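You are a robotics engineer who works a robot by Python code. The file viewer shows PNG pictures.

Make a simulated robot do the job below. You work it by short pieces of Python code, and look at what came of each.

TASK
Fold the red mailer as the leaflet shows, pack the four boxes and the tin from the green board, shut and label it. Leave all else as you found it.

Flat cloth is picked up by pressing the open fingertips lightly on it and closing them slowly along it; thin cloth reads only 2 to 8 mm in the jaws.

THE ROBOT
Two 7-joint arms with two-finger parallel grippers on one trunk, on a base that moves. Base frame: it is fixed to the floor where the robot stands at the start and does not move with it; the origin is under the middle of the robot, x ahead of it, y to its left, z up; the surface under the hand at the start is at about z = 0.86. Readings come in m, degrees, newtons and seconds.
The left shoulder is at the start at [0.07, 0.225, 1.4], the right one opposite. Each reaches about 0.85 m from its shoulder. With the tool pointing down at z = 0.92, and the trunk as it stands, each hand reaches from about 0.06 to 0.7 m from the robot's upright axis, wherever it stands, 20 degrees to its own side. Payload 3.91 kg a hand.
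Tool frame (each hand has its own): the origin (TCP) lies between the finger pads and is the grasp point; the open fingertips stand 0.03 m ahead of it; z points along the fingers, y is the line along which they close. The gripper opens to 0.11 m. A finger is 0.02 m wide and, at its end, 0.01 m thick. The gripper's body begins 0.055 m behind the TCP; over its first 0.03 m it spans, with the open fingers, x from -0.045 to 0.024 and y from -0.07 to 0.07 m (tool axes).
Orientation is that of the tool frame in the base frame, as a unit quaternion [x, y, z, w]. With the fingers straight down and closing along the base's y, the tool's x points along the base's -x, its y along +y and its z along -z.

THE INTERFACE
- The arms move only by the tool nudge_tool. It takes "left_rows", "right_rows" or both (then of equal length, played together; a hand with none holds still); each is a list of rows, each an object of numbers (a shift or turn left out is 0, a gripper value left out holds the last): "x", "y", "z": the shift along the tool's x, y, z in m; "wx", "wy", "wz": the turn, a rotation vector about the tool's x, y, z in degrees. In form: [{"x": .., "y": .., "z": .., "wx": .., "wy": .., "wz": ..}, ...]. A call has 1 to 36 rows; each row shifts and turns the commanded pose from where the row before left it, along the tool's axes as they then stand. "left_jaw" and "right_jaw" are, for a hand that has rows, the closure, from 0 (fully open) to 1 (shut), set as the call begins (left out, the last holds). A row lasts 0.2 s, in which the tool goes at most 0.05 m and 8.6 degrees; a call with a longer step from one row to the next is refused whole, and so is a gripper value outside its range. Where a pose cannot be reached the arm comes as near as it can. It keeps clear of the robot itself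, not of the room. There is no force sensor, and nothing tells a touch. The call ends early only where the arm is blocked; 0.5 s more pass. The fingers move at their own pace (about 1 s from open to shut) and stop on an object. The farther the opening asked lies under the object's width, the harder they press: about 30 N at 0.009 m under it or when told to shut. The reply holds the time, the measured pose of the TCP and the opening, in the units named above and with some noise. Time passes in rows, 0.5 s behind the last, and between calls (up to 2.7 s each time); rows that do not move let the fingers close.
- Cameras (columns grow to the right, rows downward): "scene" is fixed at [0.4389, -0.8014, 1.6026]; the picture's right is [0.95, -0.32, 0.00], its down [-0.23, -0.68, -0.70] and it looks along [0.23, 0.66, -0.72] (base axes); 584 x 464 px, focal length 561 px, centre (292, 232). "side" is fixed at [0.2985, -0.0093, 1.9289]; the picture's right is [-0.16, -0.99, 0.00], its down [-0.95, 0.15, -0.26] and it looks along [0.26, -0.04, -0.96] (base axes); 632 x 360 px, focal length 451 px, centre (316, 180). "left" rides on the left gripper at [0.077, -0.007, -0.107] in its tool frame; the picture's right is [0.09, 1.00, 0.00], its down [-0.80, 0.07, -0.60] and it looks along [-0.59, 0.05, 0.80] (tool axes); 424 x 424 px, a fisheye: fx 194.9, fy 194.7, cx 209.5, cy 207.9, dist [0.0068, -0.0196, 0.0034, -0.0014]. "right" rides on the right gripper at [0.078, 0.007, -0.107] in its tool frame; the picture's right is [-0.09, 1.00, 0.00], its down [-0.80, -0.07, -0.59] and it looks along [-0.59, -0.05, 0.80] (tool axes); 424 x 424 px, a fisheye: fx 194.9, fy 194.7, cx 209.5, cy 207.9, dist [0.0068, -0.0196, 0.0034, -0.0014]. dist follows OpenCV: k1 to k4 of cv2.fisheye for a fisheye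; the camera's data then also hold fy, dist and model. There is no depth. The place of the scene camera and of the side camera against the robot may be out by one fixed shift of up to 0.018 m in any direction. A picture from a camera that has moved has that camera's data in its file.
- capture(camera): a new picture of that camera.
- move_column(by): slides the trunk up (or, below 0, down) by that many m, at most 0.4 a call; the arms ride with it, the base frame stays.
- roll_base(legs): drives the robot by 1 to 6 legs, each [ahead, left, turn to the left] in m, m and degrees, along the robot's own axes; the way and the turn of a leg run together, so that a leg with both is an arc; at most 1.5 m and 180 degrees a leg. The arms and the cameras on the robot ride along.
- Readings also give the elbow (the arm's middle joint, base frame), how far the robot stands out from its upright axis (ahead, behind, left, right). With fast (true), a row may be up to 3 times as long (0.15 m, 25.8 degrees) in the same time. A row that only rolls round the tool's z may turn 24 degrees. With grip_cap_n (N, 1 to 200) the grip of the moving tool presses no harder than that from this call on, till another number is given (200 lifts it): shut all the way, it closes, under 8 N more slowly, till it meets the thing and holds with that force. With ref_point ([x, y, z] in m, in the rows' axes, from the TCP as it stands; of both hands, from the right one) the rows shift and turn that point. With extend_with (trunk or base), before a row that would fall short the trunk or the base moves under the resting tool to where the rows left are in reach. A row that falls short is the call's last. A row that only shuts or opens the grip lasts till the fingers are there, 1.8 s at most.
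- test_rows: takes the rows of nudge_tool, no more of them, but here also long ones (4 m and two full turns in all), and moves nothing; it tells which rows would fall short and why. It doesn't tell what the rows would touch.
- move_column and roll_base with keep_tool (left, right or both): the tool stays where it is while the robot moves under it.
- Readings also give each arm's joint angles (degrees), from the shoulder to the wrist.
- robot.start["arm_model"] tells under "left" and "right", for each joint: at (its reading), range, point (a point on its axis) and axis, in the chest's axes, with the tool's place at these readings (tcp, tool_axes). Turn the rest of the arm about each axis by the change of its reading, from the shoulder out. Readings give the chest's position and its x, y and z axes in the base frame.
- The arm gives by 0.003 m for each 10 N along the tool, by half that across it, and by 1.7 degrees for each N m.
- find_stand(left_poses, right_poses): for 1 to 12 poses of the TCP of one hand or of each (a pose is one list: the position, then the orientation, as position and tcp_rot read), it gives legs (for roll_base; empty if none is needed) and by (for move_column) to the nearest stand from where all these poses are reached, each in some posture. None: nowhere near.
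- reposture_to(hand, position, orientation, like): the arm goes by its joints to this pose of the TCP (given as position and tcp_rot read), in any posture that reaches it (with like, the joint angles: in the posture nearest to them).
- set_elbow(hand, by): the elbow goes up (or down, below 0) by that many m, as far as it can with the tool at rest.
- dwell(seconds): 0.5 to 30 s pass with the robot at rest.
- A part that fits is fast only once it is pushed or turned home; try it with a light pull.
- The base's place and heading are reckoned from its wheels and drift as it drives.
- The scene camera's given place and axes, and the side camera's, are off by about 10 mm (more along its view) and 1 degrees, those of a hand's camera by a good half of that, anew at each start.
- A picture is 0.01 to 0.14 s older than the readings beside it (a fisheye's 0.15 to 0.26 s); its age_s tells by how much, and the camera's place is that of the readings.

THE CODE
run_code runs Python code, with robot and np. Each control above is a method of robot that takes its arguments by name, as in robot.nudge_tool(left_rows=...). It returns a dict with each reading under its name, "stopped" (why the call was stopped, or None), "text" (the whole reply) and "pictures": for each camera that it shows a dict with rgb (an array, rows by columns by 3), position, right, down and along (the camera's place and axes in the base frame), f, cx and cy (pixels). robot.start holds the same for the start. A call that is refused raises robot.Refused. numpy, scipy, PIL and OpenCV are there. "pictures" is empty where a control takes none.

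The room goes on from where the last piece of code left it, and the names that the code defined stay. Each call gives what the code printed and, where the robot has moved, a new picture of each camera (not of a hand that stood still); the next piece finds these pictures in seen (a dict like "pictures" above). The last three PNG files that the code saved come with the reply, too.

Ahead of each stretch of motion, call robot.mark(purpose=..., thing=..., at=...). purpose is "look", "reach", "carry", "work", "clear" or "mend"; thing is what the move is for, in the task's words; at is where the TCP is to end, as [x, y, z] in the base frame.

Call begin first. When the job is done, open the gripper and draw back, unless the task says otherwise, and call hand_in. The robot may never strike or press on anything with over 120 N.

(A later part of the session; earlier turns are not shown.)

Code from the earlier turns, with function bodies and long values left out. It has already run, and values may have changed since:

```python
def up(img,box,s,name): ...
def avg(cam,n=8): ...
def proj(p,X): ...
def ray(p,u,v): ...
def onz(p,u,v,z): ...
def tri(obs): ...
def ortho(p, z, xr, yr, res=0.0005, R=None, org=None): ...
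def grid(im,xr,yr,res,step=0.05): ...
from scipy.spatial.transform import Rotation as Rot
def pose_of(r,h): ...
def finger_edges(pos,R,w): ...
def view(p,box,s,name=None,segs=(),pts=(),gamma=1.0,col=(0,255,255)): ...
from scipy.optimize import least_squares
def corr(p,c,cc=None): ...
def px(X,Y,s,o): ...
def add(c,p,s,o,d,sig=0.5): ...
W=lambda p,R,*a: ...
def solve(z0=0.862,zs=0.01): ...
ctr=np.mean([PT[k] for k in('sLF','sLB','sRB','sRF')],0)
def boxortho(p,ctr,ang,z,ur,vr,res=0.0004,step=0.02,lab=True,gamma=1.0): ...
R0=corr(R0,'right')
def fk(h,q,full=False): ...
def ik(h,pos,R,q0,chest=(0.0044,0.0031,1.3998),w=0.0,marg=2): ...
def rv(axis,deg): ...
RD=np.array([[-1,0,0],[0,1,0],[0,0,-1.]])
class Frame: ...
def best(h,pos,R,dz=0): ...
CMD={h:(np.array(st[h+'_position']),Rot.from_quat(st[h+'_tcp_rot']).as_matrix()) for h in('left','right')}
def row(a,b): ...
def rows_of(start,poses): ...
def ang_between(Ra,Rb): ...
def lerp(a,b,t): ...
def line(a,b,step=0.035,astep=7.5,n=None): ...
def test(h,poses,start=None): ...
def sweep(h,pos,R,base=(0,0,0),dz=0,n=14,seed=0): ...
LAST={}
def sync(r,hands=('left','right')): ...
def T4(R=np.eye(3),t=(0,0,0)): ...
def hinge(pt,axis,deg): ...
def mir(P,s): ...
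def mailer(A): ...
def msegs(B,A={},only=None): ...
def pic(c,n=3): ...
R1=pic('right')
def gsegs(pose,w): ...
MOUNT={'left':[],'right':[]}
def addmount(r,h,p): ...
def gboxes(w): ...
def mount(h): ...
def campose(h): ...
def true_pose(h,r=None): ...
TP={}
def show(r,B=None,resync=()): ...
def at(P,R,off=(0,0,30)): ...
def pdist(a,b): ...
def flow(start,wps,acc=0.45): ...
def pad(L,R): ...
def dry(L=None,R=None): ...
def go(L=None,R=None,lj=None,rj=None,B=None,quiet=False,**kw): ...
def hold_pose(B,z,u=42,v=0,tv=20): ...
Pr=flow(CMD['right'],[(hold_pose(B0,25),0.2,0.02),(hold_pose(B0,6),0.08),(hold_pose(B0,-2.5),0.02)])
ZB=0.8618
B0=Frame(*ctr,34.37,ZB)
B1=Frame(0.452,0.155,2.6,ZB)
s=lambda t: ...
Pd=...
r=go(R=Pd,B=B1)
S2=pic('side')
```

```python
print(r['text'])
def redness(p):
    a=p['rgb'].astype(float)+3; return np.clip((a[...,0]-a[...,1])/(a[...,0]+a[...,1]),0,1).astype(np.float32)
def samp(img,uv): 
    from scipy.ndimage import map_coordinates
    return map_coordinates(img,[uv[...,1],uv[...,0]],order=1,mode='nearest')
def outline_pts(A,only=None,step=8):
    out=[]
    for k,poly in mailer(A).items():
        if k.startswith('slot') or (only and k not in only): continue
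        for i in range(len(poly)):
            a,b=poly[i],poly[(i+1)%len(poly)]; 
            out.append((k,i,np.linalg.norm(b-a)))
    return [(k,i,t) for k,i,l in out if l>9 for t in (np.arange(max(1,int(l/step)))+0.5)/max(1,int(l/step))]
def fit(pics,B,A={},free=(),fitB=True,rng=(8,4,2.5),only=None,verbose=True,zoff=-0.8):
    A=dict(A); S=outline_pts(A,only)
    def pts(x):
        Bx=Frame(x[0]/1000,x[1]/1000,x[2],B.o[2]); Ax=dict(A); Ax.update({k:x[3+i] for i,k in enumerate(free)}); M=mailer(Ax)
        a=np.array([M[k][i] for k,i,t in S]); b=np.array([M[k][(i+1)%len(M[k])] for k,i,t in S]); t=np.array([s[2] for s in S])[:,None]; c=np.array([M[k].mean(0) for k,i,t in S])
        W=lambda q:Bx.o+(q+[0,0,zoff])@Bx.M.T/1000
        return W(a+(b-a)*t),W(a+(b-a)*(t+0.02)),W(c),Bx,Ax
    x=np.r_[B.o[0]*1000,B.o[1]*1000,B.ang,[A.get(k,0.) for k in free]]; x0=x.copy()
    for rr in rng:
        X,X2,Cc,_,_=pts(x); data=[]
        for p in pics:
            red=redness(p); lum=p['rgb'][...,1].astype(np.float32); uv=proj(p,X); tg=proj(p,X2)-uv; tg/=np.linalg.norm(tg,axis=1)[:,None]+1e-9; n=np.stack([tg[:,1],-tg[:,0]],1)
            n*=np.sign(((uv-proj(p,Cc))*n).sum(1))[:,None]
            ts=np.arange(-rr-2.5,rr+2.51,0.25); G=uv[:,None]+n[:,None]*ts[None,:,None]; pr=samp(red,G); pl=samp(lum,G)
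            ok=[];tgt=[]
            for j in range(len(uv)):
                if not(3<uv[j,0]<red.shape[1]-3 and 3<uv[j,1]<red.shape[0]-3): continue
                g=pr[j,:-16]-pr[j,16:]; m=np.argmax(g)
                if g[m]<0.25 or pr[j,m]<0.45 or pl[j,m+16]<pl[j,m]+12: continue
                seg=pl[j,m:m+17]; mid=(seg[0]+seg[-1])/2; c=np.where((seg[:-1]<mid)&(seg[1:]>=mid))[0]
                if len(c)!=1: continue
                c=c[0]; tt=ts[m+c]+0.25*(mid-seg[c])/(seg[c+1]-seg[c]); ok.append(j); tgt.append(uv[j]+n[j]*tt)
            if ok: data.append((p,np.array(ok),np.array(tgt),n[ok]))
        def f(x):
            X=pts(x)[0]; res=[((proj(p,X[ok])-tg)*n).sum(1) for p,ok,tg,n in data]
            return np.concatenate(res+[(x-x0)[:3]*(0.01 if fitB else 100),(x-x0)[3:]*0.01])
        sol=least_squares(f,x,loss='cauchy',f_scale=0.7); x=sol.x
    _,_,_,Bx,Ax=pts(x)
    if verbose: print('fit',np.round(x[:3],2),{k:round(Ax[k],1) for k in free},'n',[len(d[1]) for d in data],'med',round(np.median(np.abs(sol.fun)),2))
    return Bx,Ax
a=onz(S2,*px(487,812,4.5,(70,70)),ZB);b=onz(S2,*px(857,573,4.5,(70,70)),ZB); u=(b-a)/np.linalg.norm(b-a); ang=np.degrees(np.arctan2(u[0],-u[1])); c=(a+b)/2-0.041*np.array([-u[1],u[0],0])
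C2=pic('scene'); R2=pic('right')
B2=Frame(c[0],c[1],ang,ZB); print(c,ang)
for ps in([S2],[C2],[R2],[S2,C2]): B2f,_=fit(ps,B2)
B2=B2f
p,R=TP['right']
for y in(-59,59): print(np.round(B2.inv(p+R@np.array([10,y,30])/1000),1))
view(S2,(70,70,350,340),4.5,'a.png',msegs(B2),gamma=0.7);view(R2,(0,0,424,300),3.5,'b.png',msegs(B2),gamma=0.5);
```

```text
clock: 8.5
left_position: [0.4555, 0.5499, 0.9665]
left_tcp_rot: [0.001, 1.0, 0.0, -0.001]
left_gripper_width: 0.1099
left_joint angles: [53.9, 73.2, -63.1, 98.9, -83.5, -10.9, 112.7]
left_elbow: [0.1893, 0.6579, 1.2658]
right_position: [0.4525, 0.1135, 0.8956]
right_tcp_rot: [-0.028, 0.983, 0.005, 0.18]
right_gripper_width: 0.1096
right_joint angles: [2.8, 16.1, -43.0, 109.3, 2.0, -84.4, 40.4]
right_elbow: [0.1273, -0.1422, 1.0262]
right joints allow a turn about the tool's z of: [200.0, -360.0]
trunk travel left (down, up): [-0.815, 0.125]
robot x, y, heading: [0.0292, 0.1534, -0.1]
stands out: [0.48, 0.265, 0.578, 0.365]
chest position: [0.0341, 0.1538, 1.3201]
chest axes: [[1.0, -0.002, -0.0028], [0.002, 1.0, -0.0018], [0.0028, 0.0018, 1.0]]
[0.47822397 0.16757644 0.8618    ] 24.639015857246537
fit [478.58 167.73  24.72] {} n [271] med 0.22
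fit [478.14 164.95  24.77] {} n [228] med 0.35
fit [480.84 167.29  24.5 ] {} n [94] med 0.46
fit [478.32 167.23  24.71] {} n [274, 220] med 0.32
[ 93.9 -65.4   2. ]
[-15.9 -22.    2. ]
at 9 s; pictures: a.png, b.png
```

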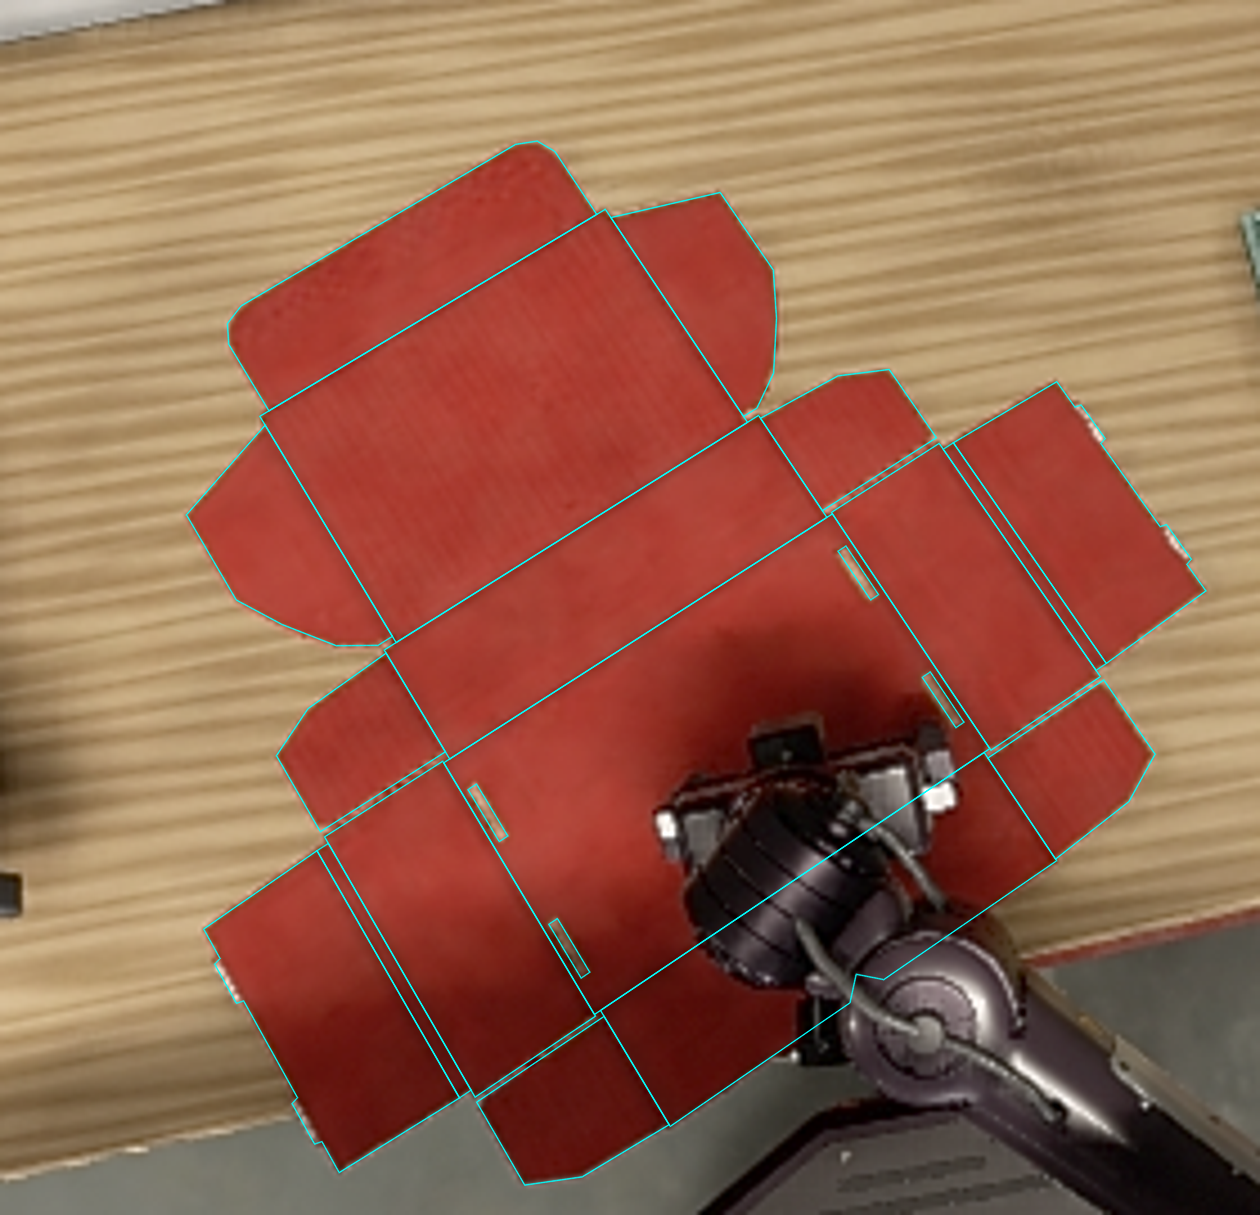

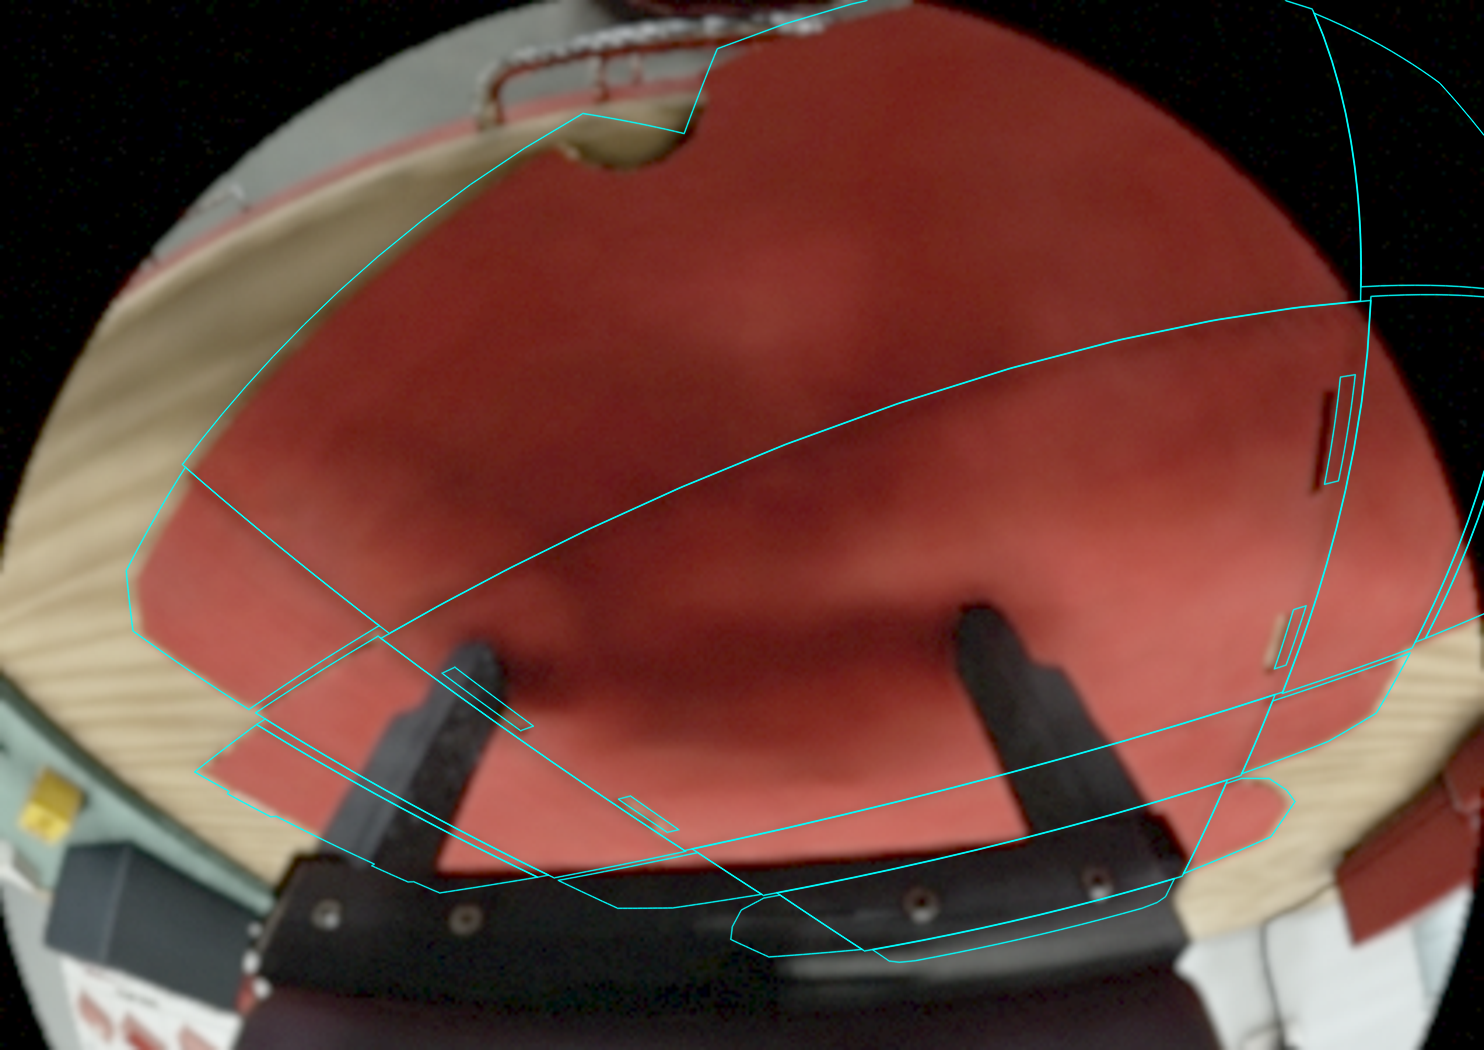

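```python
HIST=[('R2',R2,B2,TP['right'])]
CMD['right']=TP['right']
Pr=flow(CMD['right'],[(hold_pose(B2,5),0.15,0.004),(hold_pose(B2,-4.5),0.02)])
robot.mark(purpose='mend',thing='red mailer',at=Pr[-1][0].tolist())
r=go(R=Pr,B=B2); print(r['chest axes'],r['right_position'])
def tips(h,B,w=None,pose=None):
    p,R=pose or TP[h]; w=(w if w is not None else LAST['r'][h+'_gripper_width'])*500
    return np.array([B.inv(p+R@np.array([x,y,30])/1000) for y in(-w-9,-w,w,w+9) for x in(-10,10)])
print(np.round(tips('right',B2),1))
```

```text
left pos [0.4518 0.5485 0.9676] ('box', [-357.5, 135.3, 105.8]) err [-0.3 -2.5  1.7] rot [ 0.1  0.  -0. ] w 0.1099 q [53.9, 73.0, -63.2, 98.6, -83.5, -11.0, 112.6]
right pos [0.4909 0.1286 0.8948] ('box', [40.3, -4.7, 33.0]) err [-1.7 -3.8  5.9] rot [-0.1  0.  -0.9] w 0.1096 q [1.7, 2.8, -27.2, 101.4, -14.6, -81.5, 18.6]
t 10.1 chest [0.0306, 0.1527, 1.321] base [0.0292, 0.1534, -0.1]
[[1.0, -0.0022, 0.0007], [0.0022, 1.0, -0.0014], [-0.0007, 0.0014, 1.0]] [0.4912, 0.1283, 0.894]
[[104.4  13.9   8.2]
 [104.1  -4.9   1.4]
 [ 95.4  14.    8.2]
 [ 95.1  -4.8   1.4]
 [-14.1  15.8   8.2]
 [-14.4  -3.    1.4]
 [-23.1  15.9   8.2]
 [-23.4  -2.9   1.4]]
at 10 s; pictures: scene, right, side
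```

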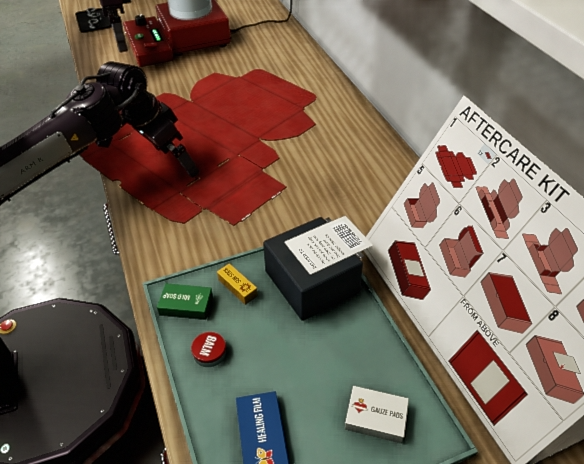

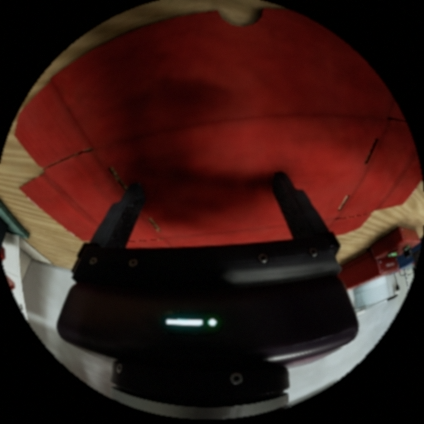

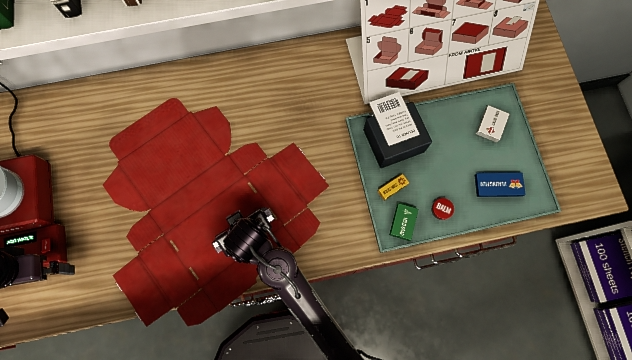

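```python
def comp(a,b): return (a[0]+a[1]@b[0],a[1]@b[1])
def inv(a): return (-a[1].T@a[0],a[1].T)
CMD['right']=comp(Pd[-1],comp(inv(HIST[0][3]),Pr[-1]))
print(B2.inv(CMD['right'][0]),B2.inv(TP['right'][0]))
S3=pic('side');C3=pic('scene');R3=pic('right')
B3,_=fit([S3,C3],Frame(0.49,0.18,32,ZB),rng=(14,8,4,2.5))
fit([R3],B3)
print(np.round(tips('right',B3),1)); print(np.round(tips('right',B3,pose=CMD['right']),1))
view(S3,(70,70,350,340),4.5,'a.png',msegs(B3),gamma=0.7);view(R3,(0,0,424,300),3.5,'b.png',msegs(B3),gamma=0.5);
```

```text
[42.54723627 -1.6780371  21.31366314] [40.34324477 -4.70006391 32.97673134]
fit [499.92 176.53  28.79] {} n [275, 204] med 0.32
fit [500.41 180.74  28.44] {} n [87] med 0.45
[[102.9 -17.    8.2]
 [101.3 -35.7   1.4]
 [ 94.  -16.2   8.2]
 [ 92.3 -34.9   1.4]
 [-15.2  -6.6   8.2]
 [-16.9 -25.4   1.4]
 [-24.2  -5.9   8.2]
 [-25.8 -24.6   1.4]]
[[105.1 -14.   -4. ]
 [103.5 -32.8 -10.6]
 [ 96.1 -13.3  -4. ]
 [ 94.6 -32.1 -10.6]
 [-13.1  -4.4  -3.4]
 [-14.7 -23.2 -10. ]
 [-22.1  -3.7  -3.4]
 [-23.6 -22.5 -10. ]]
at 10 s; pictures: a.png, b.png
```

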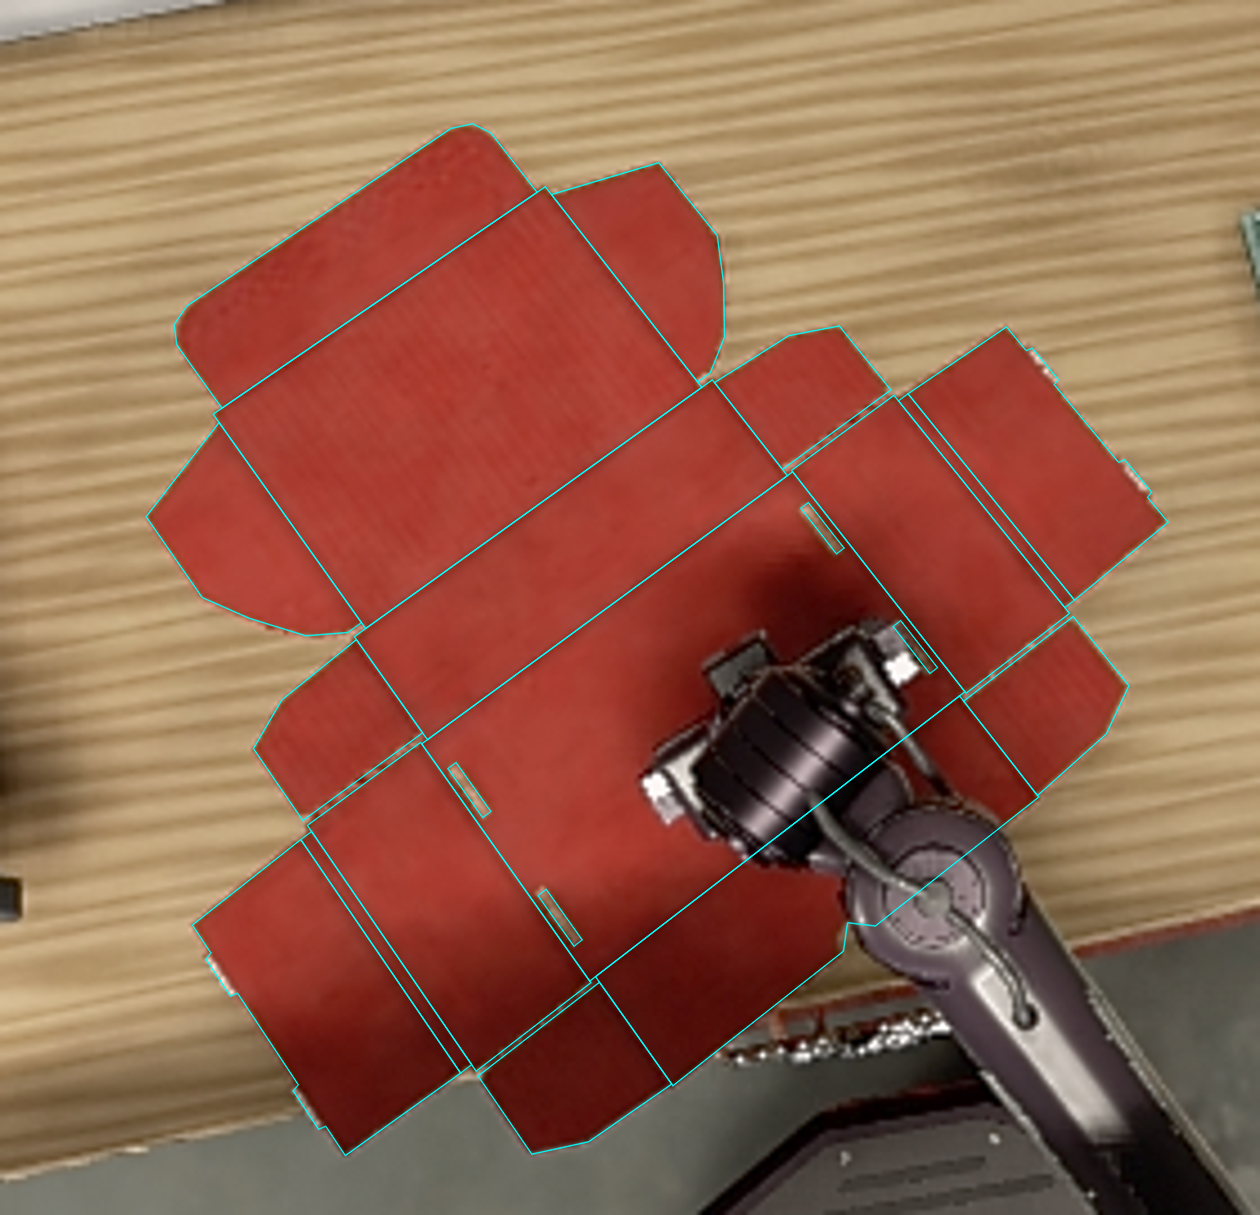

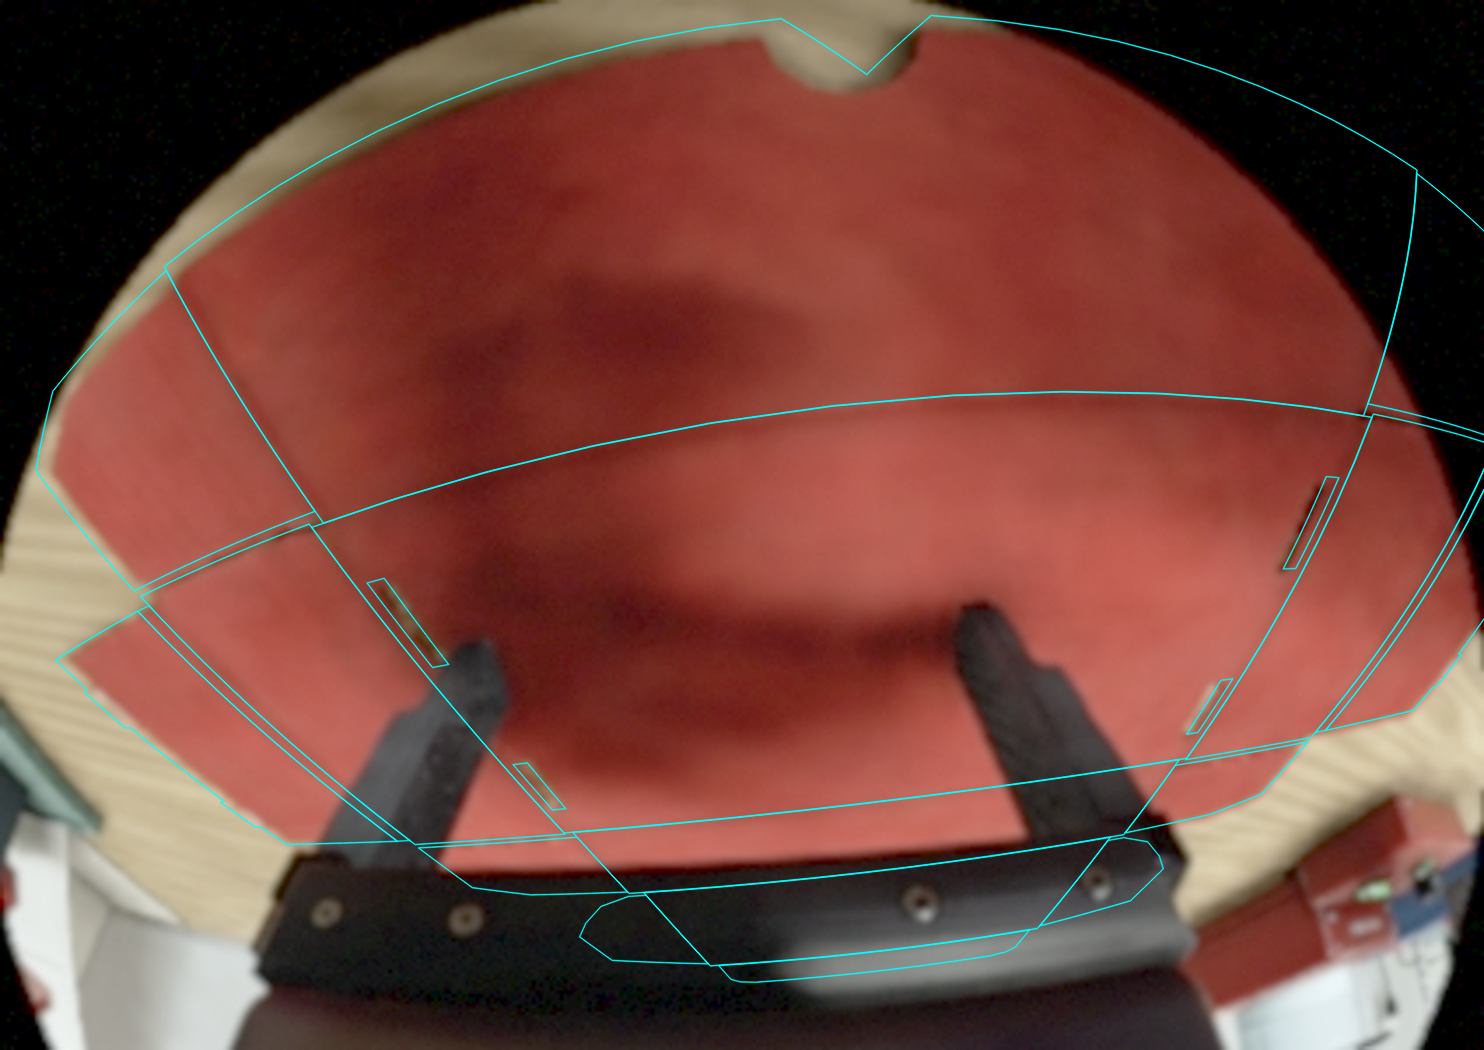

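```python
ZB=0.8625; B3=Frame(B3.o[0],B3.o[1],B3.ang,ZB)
for a,b in(((636,95),(290,165)),((945,92),(680,125))):
    print(tri([(R0,*px(*a,4.5,(100,80))),(R1,*px(*b,5,(110,60)))]))
# table edge from side camera
for q in((30,1172),(200,1140),(1100,945),(1250,918)): print(np.round(onz(S3,*px(*q,4.5,(70,70)),0.86),4))
from matplotlib.path import Path
```

```text
(array([0.34131391, 0.05031319, 0.71612445]), [array([ 0. , -0.2]), array([-0. ,  0.2])])
(array([0.33687149, 0.21576378, 0.70564575]), [array([-0.2,  0.8]), array([ 0.1, -0.8])])
[0.3316 0.521  0.86  ]
[0.3327 0.4389 0.86  ]
[ 0.351  -0.0116  0.86  ]
[ 0.3515 -0.0888  0.86  ]
Traceback (most recent call last):
  File "code20", line 7, in <module>
    from matplotlib.path import Path
ModuleNotFoundError: No module named 'matplotlib'
at 10 s; pictures: none, as the robot has not moved
```

```python
def panel_pts(B,A,step=5):
    out={}
    for k,poly in mailer(A).items():
        if k.startswith('slot'): continue
        pts=[]; c=poly.mean(0)
        for i in range(len(poly)):
            a,b=poly[i],poly[(i+1)%len(poly)]
            nr=max(1,int(min(np.linalg.norm(a-c),np.linalg.norm(b-c))/(step*1.5)))
            for f in np.linspace(1,0,nr+1):
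                n=max(1,int(np.linalg.norm(b-a)*f/step)); t=np.linspace(0,1,n+1)[:,None]
                pts.append(c+f*(a+(b-a)*t-c))
        out[k]=B.o+np.vstack(pts)@B.M.T/1000
    return out
def boxdist(Q,X,Y,Z):
    lo=np.array([X[0],Y[0],Z[0]]);hi=np.array([X[1],Y[1],Z[1]]); d=np.maximum(lo-Q,Q-hi)
    return np.linalg.norm(np.maximum(d,0),axis=1)+np.minimum(d.max(1),0)
def gpts(pose,w):
    out=[]
    for n,X,Y,Z in gboxes(w):
        g=np.array([[x,y,z] for x in np.linspace(*X,4) for y in np.linspace(*Y,5) for z in np.linspace(*Z,4)]); out.append((n,pose[0]+g@pose[1].T/1000))
    return out
def clear(pose,w,B,A,thr=10,skip=(),other=None):
    res={}
    PP=panel_pts(B,A)
    if other is not None:
        for i,(n,g) in enumerate(gpts(*other)): PP['oth_%s%d'%(n,i)]=g
    for k,pts in PP.items():
        Q=(pts-pose[0])@pose[1]*1000
        for n,X,Y,Z in gboxes(w):
            d=boxdist(Q,X,Y,Z).min()
            if d<(thr if not k.startswith('oth') else thr+15) and (n,k) not in skip: res[n+'/'+k]=round(min(d,res.get(n+'/'+k,99)),1)
    for n,g in gpts(pose,w):
        on=g[:,0]>0.349-0.045*g[:,1]
        if on.any():
            d=(g[on,2].min()-(ZB-0.0018))*1000
            if d<thr: res[n+'/table']=round(min(d,res.get(n+'/table',99)),1)
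    return {k:float(v) for k,v in res.items()}
def touch(P,R,n,w=0.0):
    """tool pose whose fingertip block reaches farthest along n exactly at the plane through P; the tip's centre line passes P"""
    h=w*500+9; cs=np.array([[x,y,30] for x in(-10,10) for y in(-h,h)])/1000@R.T; d=cs@n; wgt=np.exp((d-d.max())/0.0015); c=(cs*wgt[:,None]).sum(0)/wgt.sum()
    c=c+n*(d.max()-c@n)
    return (P-c,R)
def front_pose(B,phi,u=-98,r=52,R=None):
    a=np.radians(phi); P=B.p(u,-76-r*np.cos(a),-1+r*np.sin(a)); n=B.M@np.array([0,np.sin(a),np.cos(a)])
    return at(P-n*0.001,R,(-10,0,30))
RF=rv([0,0,1],14)@rv([0,-1,0],35)@RD
print(RF[:,2])
p_under=at(B3.p(-101,-76-61,-15),RF,(-10,0,30)); print(p_under[0]+RF@np.array([-10,0,30])/1000)
print('under',clear(p_under,0,B3,{}))
HP=hold_pose(B3,0,v=3)
for phi in(15,30,60,90,115):
    p=front_pose(B3,phi,R=RF); print(phi,clear(p,0,B3,{'front':phi},other=(HP,0.11)),clear(HP,0.11,B3,{'front':phi}))
```

```text
[ 0.55653876  0.1387607  -0.81915204]
[0.33120933 0.19907452 0.8475    ]
under {'tip/front': 2.1, 'fing/front': 4.5, 'tip/eFL': 3.3, 'fing/eFL': 5.3}
15 {'tip/front': -3.7, 'fing/front': 6.9, 'tip/eFL': 3.6, 'fing/eFL': 7.7} {'tip/base': 0.2, 'tip/table': 1.8}
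30 {'tip/front': -3.3, 'fing/front': 5.0, 'tip/eFL': 4.0, 'fing/eFL': 5.9} {'tip/base': 0.2, 'tip/table': 1.8}
60 {'tip/front': 0.0, 'fing/front': 4.0, 'tip/eFL': 5.4, 'fing/eFL': 5.0} {'tip/base': 0.2, 'tip/table': 1.8}
90 {'tip/front': 0.1, 'fing/front': 9.8, 'tip/eFL': 7.2} {'tip/base': 0.2, 'tip/table': 1.8}
115 {'tip/front': -0.2, 'tip/eFL': 6.5} {'tip/base': 0.2, 'tip/table': 1.8}
at 10 s; pictures: none, as the robot has not moved
```

```python
def shift(p,d): return (p[0]+np.array(d,float)/1000,p[1])
c=CMD['right']
Pr=flow(c,[(shift(c,(0,0,20)),0.06,0.003),(hold_pose(B3,9,v=3),0.1,0.003),(hold_pose(B3,-5.5,v=3),0.03)])
p_out=shift(p_under,(-32,-8,0)); p_top=shift(p_out,(0,15,55))
Pl=flow(CMD['left'],[(p_top,0.22,0.04),(p_out,0.12,0.012),(p_under,0.05)])
print(len(Pl),len(Pr))
for i,p in enumerate(Pl): 
    print(i,clear(p,0.11 if i<5 else 0.0,B3,{},other=(Pr[min(i,len(Pr)-1)],0.11)))
PF=flow(p_under,[(front_pose(B3,8,u=-100,r=58,R=RF),0.05,0.004)]+[(front_pose(B3,ph,u=-100+ph*0.1,r=max(52,59-ph*0.13),R=RF),0.08,0.003) for ph in range(20,116,19)])
print(len(PF),dry(L=Pl+PF,R=Pr))
```

```text
15 6
0 {}
1 {}
2 {}
3 {}
4 {}
5 {}
6 {}
7 {}
8 {}
9 {}
10 {}
11 {}
12 {}
13 {'tip/front': 9.0, 'tip/eFL': 9.8}
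14 {'tip/front': 2.1, 'fing/front': 4.5, 'tip/eFL': 3.3, 'fing/eFL': 5.3}
9 left hand would fall short: row 7, 8, 9, 10 (row 7: joint 5, 7 at its end (1 is at the shoulder); short by 0.031 m and 3.0 degrees; another posture of the arm reaches the last pose; with extend_with the robot looks for a place from which the rows are in reach)
at 10 s; pictures: scene, side
```

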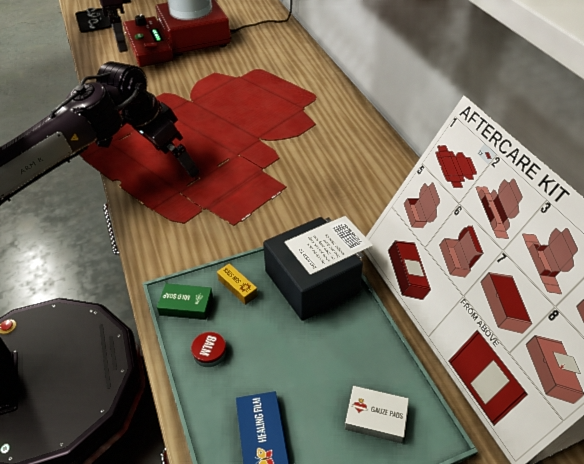

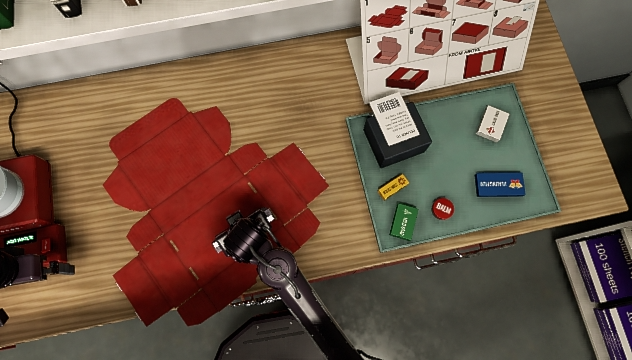

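```python
def chest():
    r=LAST['r']; return np.array(r['chest position'])
def track(h,poses,q=None,w=0.0):
    q=np.array(LAST['r'][h+'_joint angles']) if q is None else q; out=[]
    for p in poses:
        q,e,er=ik(h,p[0],p[1],q,chest(),w=w,marg=0.5); out.append((q,e,er))
    return out
def pt(tr,k=3):
    for q,e,er in tr[::k]+tr[-1:]: print('  ',np.round(q).astype(int).tolist(),round(e,1),round(er,1))
def plan_front(head,tilt,roll):
    RF=rv([0,0,1],head)@rv([0,-1,0],tilt)@RD@rv([0,0,1],roll)
    def fp(phi,u,r):
        a=np.radians(phi); P=B3.p(u,-76-r*np.cos(a),-1+r*np.sin(a)); b=np.radians(max(phi,70)); n=B3.M@np.array([0,np.sin(b),np.cos(b)])
        return touch(P-n*0.001,RF,n)
    pu=touch(B3.p(-98,-76-61,-16),RF,B3.M@np.array([0,0.94,0.34]))
    p_out=shift(pu,(-30,-10,0)); p_top=shift(p_out,(0,15,55))
    Pl=flow(CMD['left'],[(p_top,0.22,0.04),(p_out,0.12,0.012),(pu,0.05)])
    PF=flow(pu,[(fp(8,-98,58),0.05,0.004)]+[(fp(ph,-98+ph*0.1,max(52,59-ph*0.13)),0.08,0.003) for ph in range(20,116,19)])
    return Pl,PF,fp
for a in[(14,35,0),(0,40,0),(10,40,45),(10,40,90),(10,45,-45)]:
    Pl,PF,fp=plan_front(*a); print(a,dry(L=Pl+PF,R=Pr)); pt(track('left',Pl+PF),4)
```

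```text
(14, 35, 0) left hand would fall short: row 7, 8, 9, 10 (row 7: joint 5, 7 at its end (1 is at the shoulder); short by 0.032 m and 3.0 degrees; another posture of the arm reaches the last pose; with extend_with the robot looks for a place from which the rows are in reach)
   [53, 73, -64, 101, -82, -12, 115] 0.0 0.0
   [45, 67, -70, 130, -76, -41, 151] 0.0 0.0
   [1, 31, -54, 130, -68, -102, 138] 0.0 0.0
   [17, 21, -77, 110, -74, -105, 164] 0.0 0.0
   [14, 22, -71, 114, -73, -104, 158] 0.0 0.0
   [9, 22, -56, 120, -70, -105, 141] 0.0 0.0
   [12, 23, -52, 118, -72, -99, 139] 0.0 0.0
(0, 40, 0) every row is in reach
   [53, 73, -63, 101, -81, -12, 115] 0.0 0.0
   [42, 72, -70, 132, -66, -41, 137] 0.0 0.0
   [29, 41, -84, 132, -64, -92, 150] 0.0 0.0
   [40, 22, -105, 114, -66, -96, 170] 0.0 0.0
   [40, 26, -100, 118, -66, -95, 165] 0.0 0.0
   [35, 33, -85, 124, -65, -92, 151] 0.0 0.0
   [46, 35, -89, 122, -65, -83, 155] 0.0 0.0
(10, 40, 45) left hand would fall short: row 7, 8, 9, 10, 11 (row 7: joint 5, 7 at its end (1 is at the shoulder); short by 0.01 m and 1.0 degrees; another posture of the arm reaches the last pose; with extend_with the robot looks for a place from which the rows are in reach)
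   [53, 73, -64, 101, -82, -13, 114] 0.0 0.0
   [46, 65, -72, 130, -80, -46, 134] 0.0 0.0
   [71, 23, -120, 130, -83, -67, 171] 20.0 10.4
   [30, 24, -96, 112, -61, -103, 120] 0.0 0.0
   [29, 27, -90, 116, -62, -102, 115] 0.0 0.0
   [24, 31, -76, 123, -60, -100, 101] 0.0 0.0
   [27, 33, -72, 120, -61, -94, 99] 0.0 0.0
(10, 40, 90) left hand would fall short: row 10, 11, 12, 13 (row 10: joint 5, 7 at its end (1 is at the shoulder); short by 0.021 m and 4.0 degrees; another posture of the arm reaches the last pose; with extend_with the robot looks for a place from which the rows are in reach)
   [54, 72, -64, 100, -83, -13, 112] 0.0 0.0
   [56, 65, -78, 126, -83, -38, 120] 0.0 0.0
   [91, 7, -133, 131, -83, -42, 166] 0.0 0.0
   [84, -22, -137, 117, -83, -41, 161] 12.8 7.2
   [79, -22, -141, 109, -83, -45, 158] 5.4 3.0
   [90, -22, -137, 117, -83, -39, 160] 4.4 2.5
   [97, -17, -137, 119, -78, -39, 153] 0.0 0.0
   [98, -15, -138, 118, -75, -40, 149] 0.0 0.0
(10, 45, -45) every row is in reach
   [52, 74, -63, 101, -81, -12, 116] 0.0 0.0
   [39, 77, -70, 134, -55, -41, 154] 0.0 0.0
   [59, 35, -126, 132, -6, -96, 171] 0.0 0.0
   [56, 13, -136, 114, 16, -102, 171] 0.0 0.0
   [58, 18, -133, 117, 16, -101, 168] 0.0 0.0
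   [61, 26, -127, 124, 16, -99, 159] 0.0 0.0
   [59, 33, -119, 122, 16, -93, 151] 0.0 0.0
at 10 s; pictures: scene, side
```

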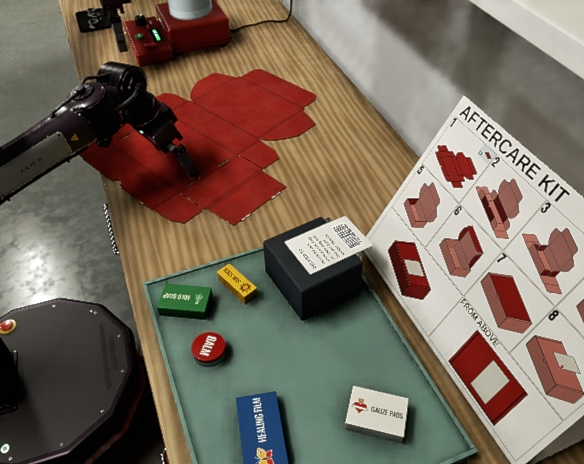

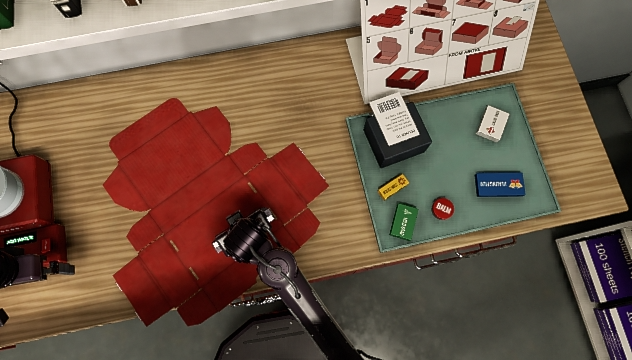

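```python
def plan_front(head,tilt,roll,u0=-93,z0=-17,r0=62):
    RF=rv([0,0,1],head)@rv([0,-1,0],tilt)@RD@rv([0,0,1],roll)
    def fp(phi,u,r):
        a=np.radians(phi); P=B3.p(u,-76-r*np.cos(a),-1+r*np.sin(a)); b=np.radians(max(phi,70)); n=B3.M@np.array([0,np.sin(b),np.cos(b)])
        return touch(P-n*0.001,RF,n)
    pu=touch(B3.p(u0,-76-r0,z0),RF,B3.M@np.array([0,0.94,0.34]))
    p_out=shift(pu,(-28,-6,0)); p_top=shift(p_out,(5,25,60))
    Pl=flow(CMD['left'],[(p_top,0.22,0.04),(p_out,0.12,0.012),(pu,0.05)])
    PF=flow(pu,[(fp(8,u0,58),0.05,0.004)]+[(fp(ph,u0+min(ph,50)*0.2,max(52,59-ph*0.13)),0.08,0.003) for ph in range(20,116,19)])
    return Pl,PF,fp
for a in[(-8,47,0),(-15,50,0)]:
    Pl,PF,fp=plan_front(*a); print(a,dry(L=Pl+PF,R=Pr)); pt(track('left',Pl+PF),4)
    for p in Pl[-6:]: print(clear(p,0,B3,{}))
    p=Pl[-1]; print(np.round([p[0]+p[1]@np.array([-10,y,30])/1000 for y in(-9,9)],4))
    for phi in(20,39,58,96,115): print(phi,clear(fp(phi,-93+min(phi,50)*0.2,max(52,59-phi*0.13)),0,B3,{'front':phi},other=(HP,0.11)))
```

```text
(-8, 47, 0) every row is in reach
   [53, 73, -63, 101, -81, -12, 114] 0.0 0.0
   [39, 77, -70, 134, -54, -41, 126] 0.0 0.0
   [1, 40, -90, 131, 83, -49, -1] 0.0 0.0
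   [-4, 28, -89, 111, 77, -38, 8] 0.0 0.0
   [-3, 29, -87, 115, 76, -41, 5] 0.0 0.0
   [1, 30, -83, 122, 78, -48, -2] 0.0 0.0
   [4, 36, -78, 123, 66, -53, 8] 0.0 0.0
{}
{}
{}
{}
{}
{'tip/front': 7.5, 'fing/front': 5.9, 'fing/eFL': 9.9}
[[0.3317 0.1738 0.8455]
 [0.3342 0.1916 0.8455]]
20 {'tip/front': -1.7, 'fing/front': 6.9}
39 {'tip/front': 0.7, 'fing/front': 4.1}
58 {'tip/front': 1.9, 'fing/front': 3.7}
96 {'tip/front': 1.4}
115 {'tip/front': 1.2}
(-15, 50, 0) every row is in reach
   [53, 74, -63, 102, -81, -12, 114] 0.0 0.0
   [38, 81, -72, 134, -47, -39, 118] 0.0 0.0
   [12, 48, -103, 132, 77, -47, 11] 0.0 0.0
   [8, 33, -104, 112, 76, -39, 16] 0.0 0.0
   [11, 36, -102, 116, 75, -42, 15] 0.0 0.0
   [15, 39, -98, 124, 72, -48, 12] 0.0 0.0
   [19, 46, -93, 125, 57, -51, 25] 0.0 0.0
{}
{}
{}
{}
{}
{'tip/front': 7.3, 'fing/front': 4.8, 'fing/eFL': 7.9}
[[0.3295 0.1742 0.8455]
 [0.3342 0.1916 0.8455]]
20 {'tip/front': -2.4, 'fing/front': 4.6, 'fing/eFL': 7.9}
39 {'tip/front': -0.3, 'fing/front': 2.4}
58 {'tip/front': 1.9, 'fing/front': 1.8}
96 {'tip/front': 1.4}
115 {'tip/front': 1.2}
at 10 s; pictures: scene, side
```

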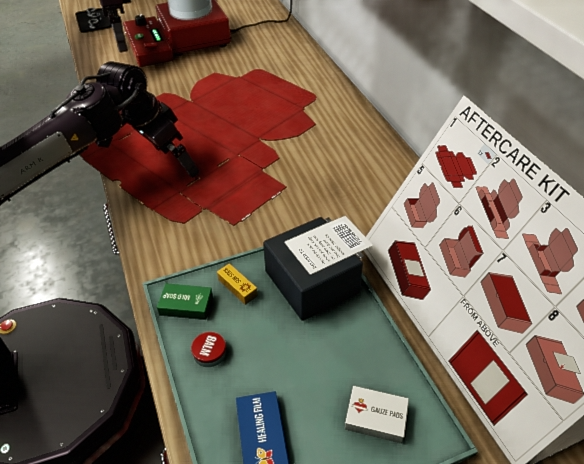

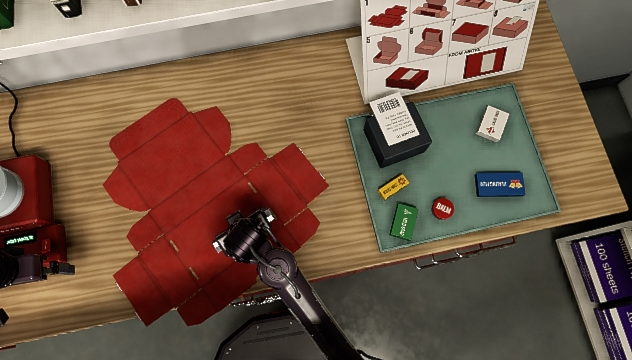

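```python
Pl,PF,fp=plan_front(-8,47,0,r0=60)
robot.mark(purpose='reach',thing='red mailer, front wall',at=Pl[-1][0].tolist())
r=go(L=Pl,R=Pr,lj=1.0,B=B3)
S4=pic('side');C4=pic('scene');L4=pic('left')
B4,_=fit([S4,C4],B3)
print(np.round(tips('right',B4),1)[1::2]); print(np.round(tips('left',B4),1))
view(L4,(0,0,424,300),3.5,'b.png',msegs(B4),gamma=0.5);
```

```text
left pos [0.308  0.1848 0.86  ] ('box', [-99.6, -164.2, -2.5]) err [3.4 0.2 1.4] rot [ 0.   0.1 -0.2] w 0.0 q [-14.8, 26.5, -74.7, 113.2, 66.6, -33.6, 3.2]
right pos [0.5223 0.1405 0.8941] ('box', [42.4, 2.3, 31.6]) err [0.4 0.1 5.5] rot [ 0.3 -0.1  0.3] w 0.1098 q [6.2, -1.3, -24.5, 95.0, -17.9, -80.5, 13.7]
t 15.6 chest [0.0309, 0.1506, 1.3182] base [0.0292, 0.1534, -0.1]
fit [500.6  176.47  28.84] {} n [283, 195] med 0.35
[[ 1.059e+02  2.900e+00  1.000e-01]
 [ 9.690e+01  2.900e+00  1.000e-01]
 [-1.290e+01  2.500e+00 -0.000e+00]
 [-2.190e+01  2.500e+00 -1.000e-01]]
[[ -75.6 -147.2  -15.6]
 [ -83.9 -158.   -30.3]
 [ -82.8 -141.7  -15.6]
 [ -91.1 -152.6  -30.2]
 [ -82.8 -141.7  -15.6]
 [ -91.1 -152.6  -30.2]
 [ -90.  -136.3  -15.6]
 [ -98.3 -147.2  -30.2]]
at 16 s; pictures: scene, right, left, side, b.png
```

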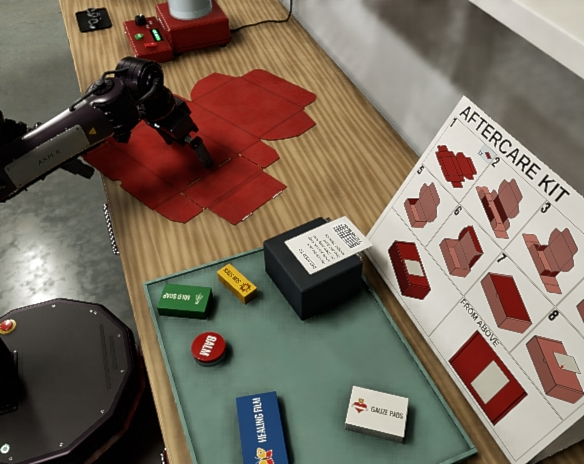

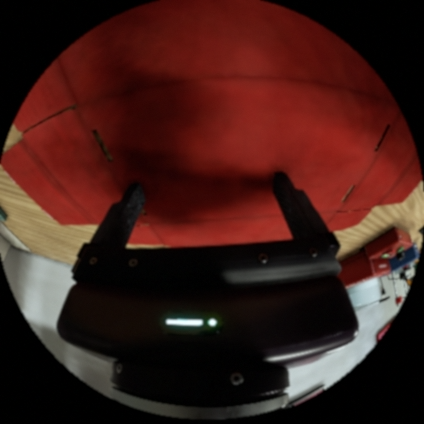

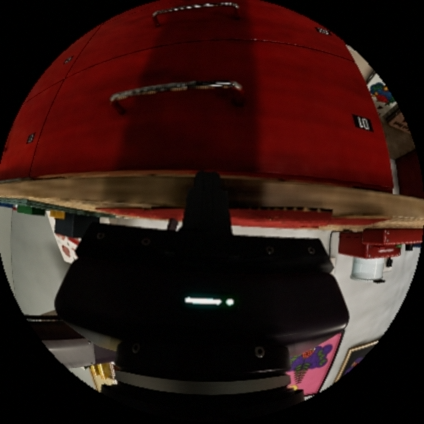

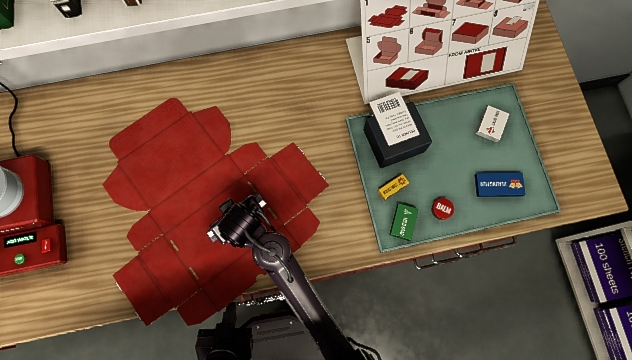

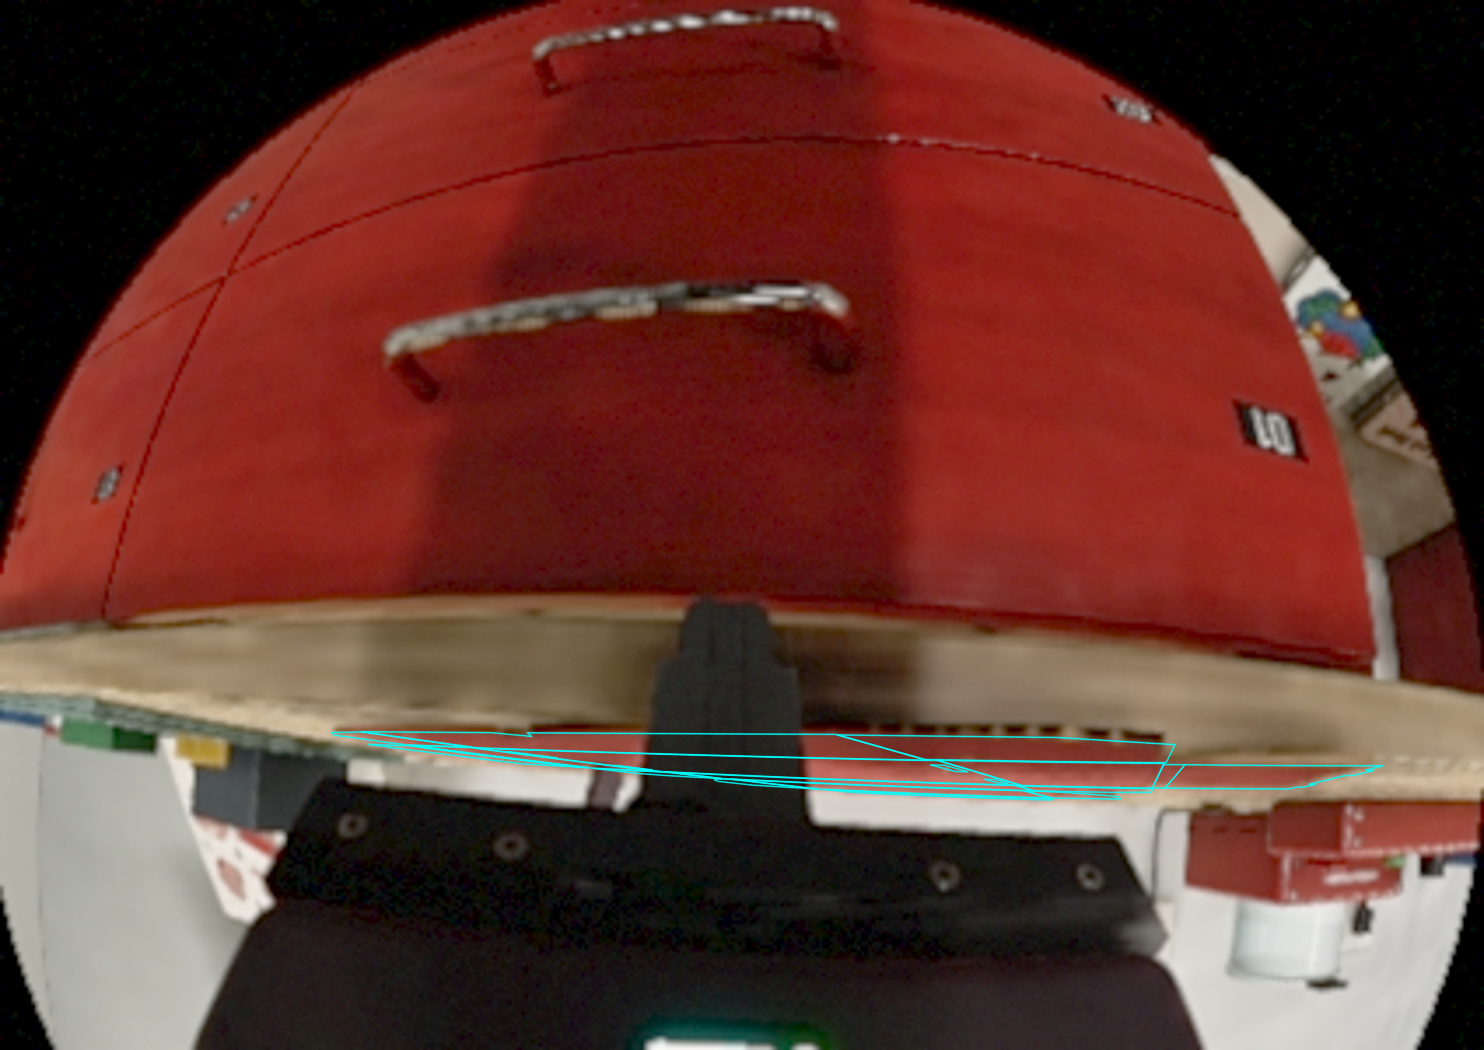

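```python
B3=B4
robot.mark(purpose='work',thing='red mailer, front wall',at=PF[-1][0].tolist())
r=go(L=PF,B=B3)
S5=pic('side');C5=pic('scene');L5=pic('left')
A={'front':115}
view(S5,(70,170,350,350),5,'a.png',msegs(B3,A),gamma=0.7);view(C5,(60,50,340,235),5,'b.png',msegs(B3,A),gamma=0.7);
```

```text
left pos [0.3823 0.217  0.9251] ('box', [-92.6, -84.1, 62.6]) err [ 0.3 -0.8  1.7] rot [-0.1  0.  -0.2] w 0.0 q [-9.8, 30.0, -64.8, 124.4, 61.5, -47.5, -1.7]
right pos [0.5238 0.1415 0.8941] ('box', [41.8, 3.5, 31.6]) err [0.2 2.  5.5] rot [ 0.8 -0.  -0.2] w 0.1098 q [6.3, -1.0, -24.8, 95.0, -17.5, -80.0, 14.0]
t 17.8 chest [0.0329, 0.1516, 1.3181] base [0.0293, 0.1534, -0.1]
at 18 s; pictures: scene, left, side, a.png, b.png
```

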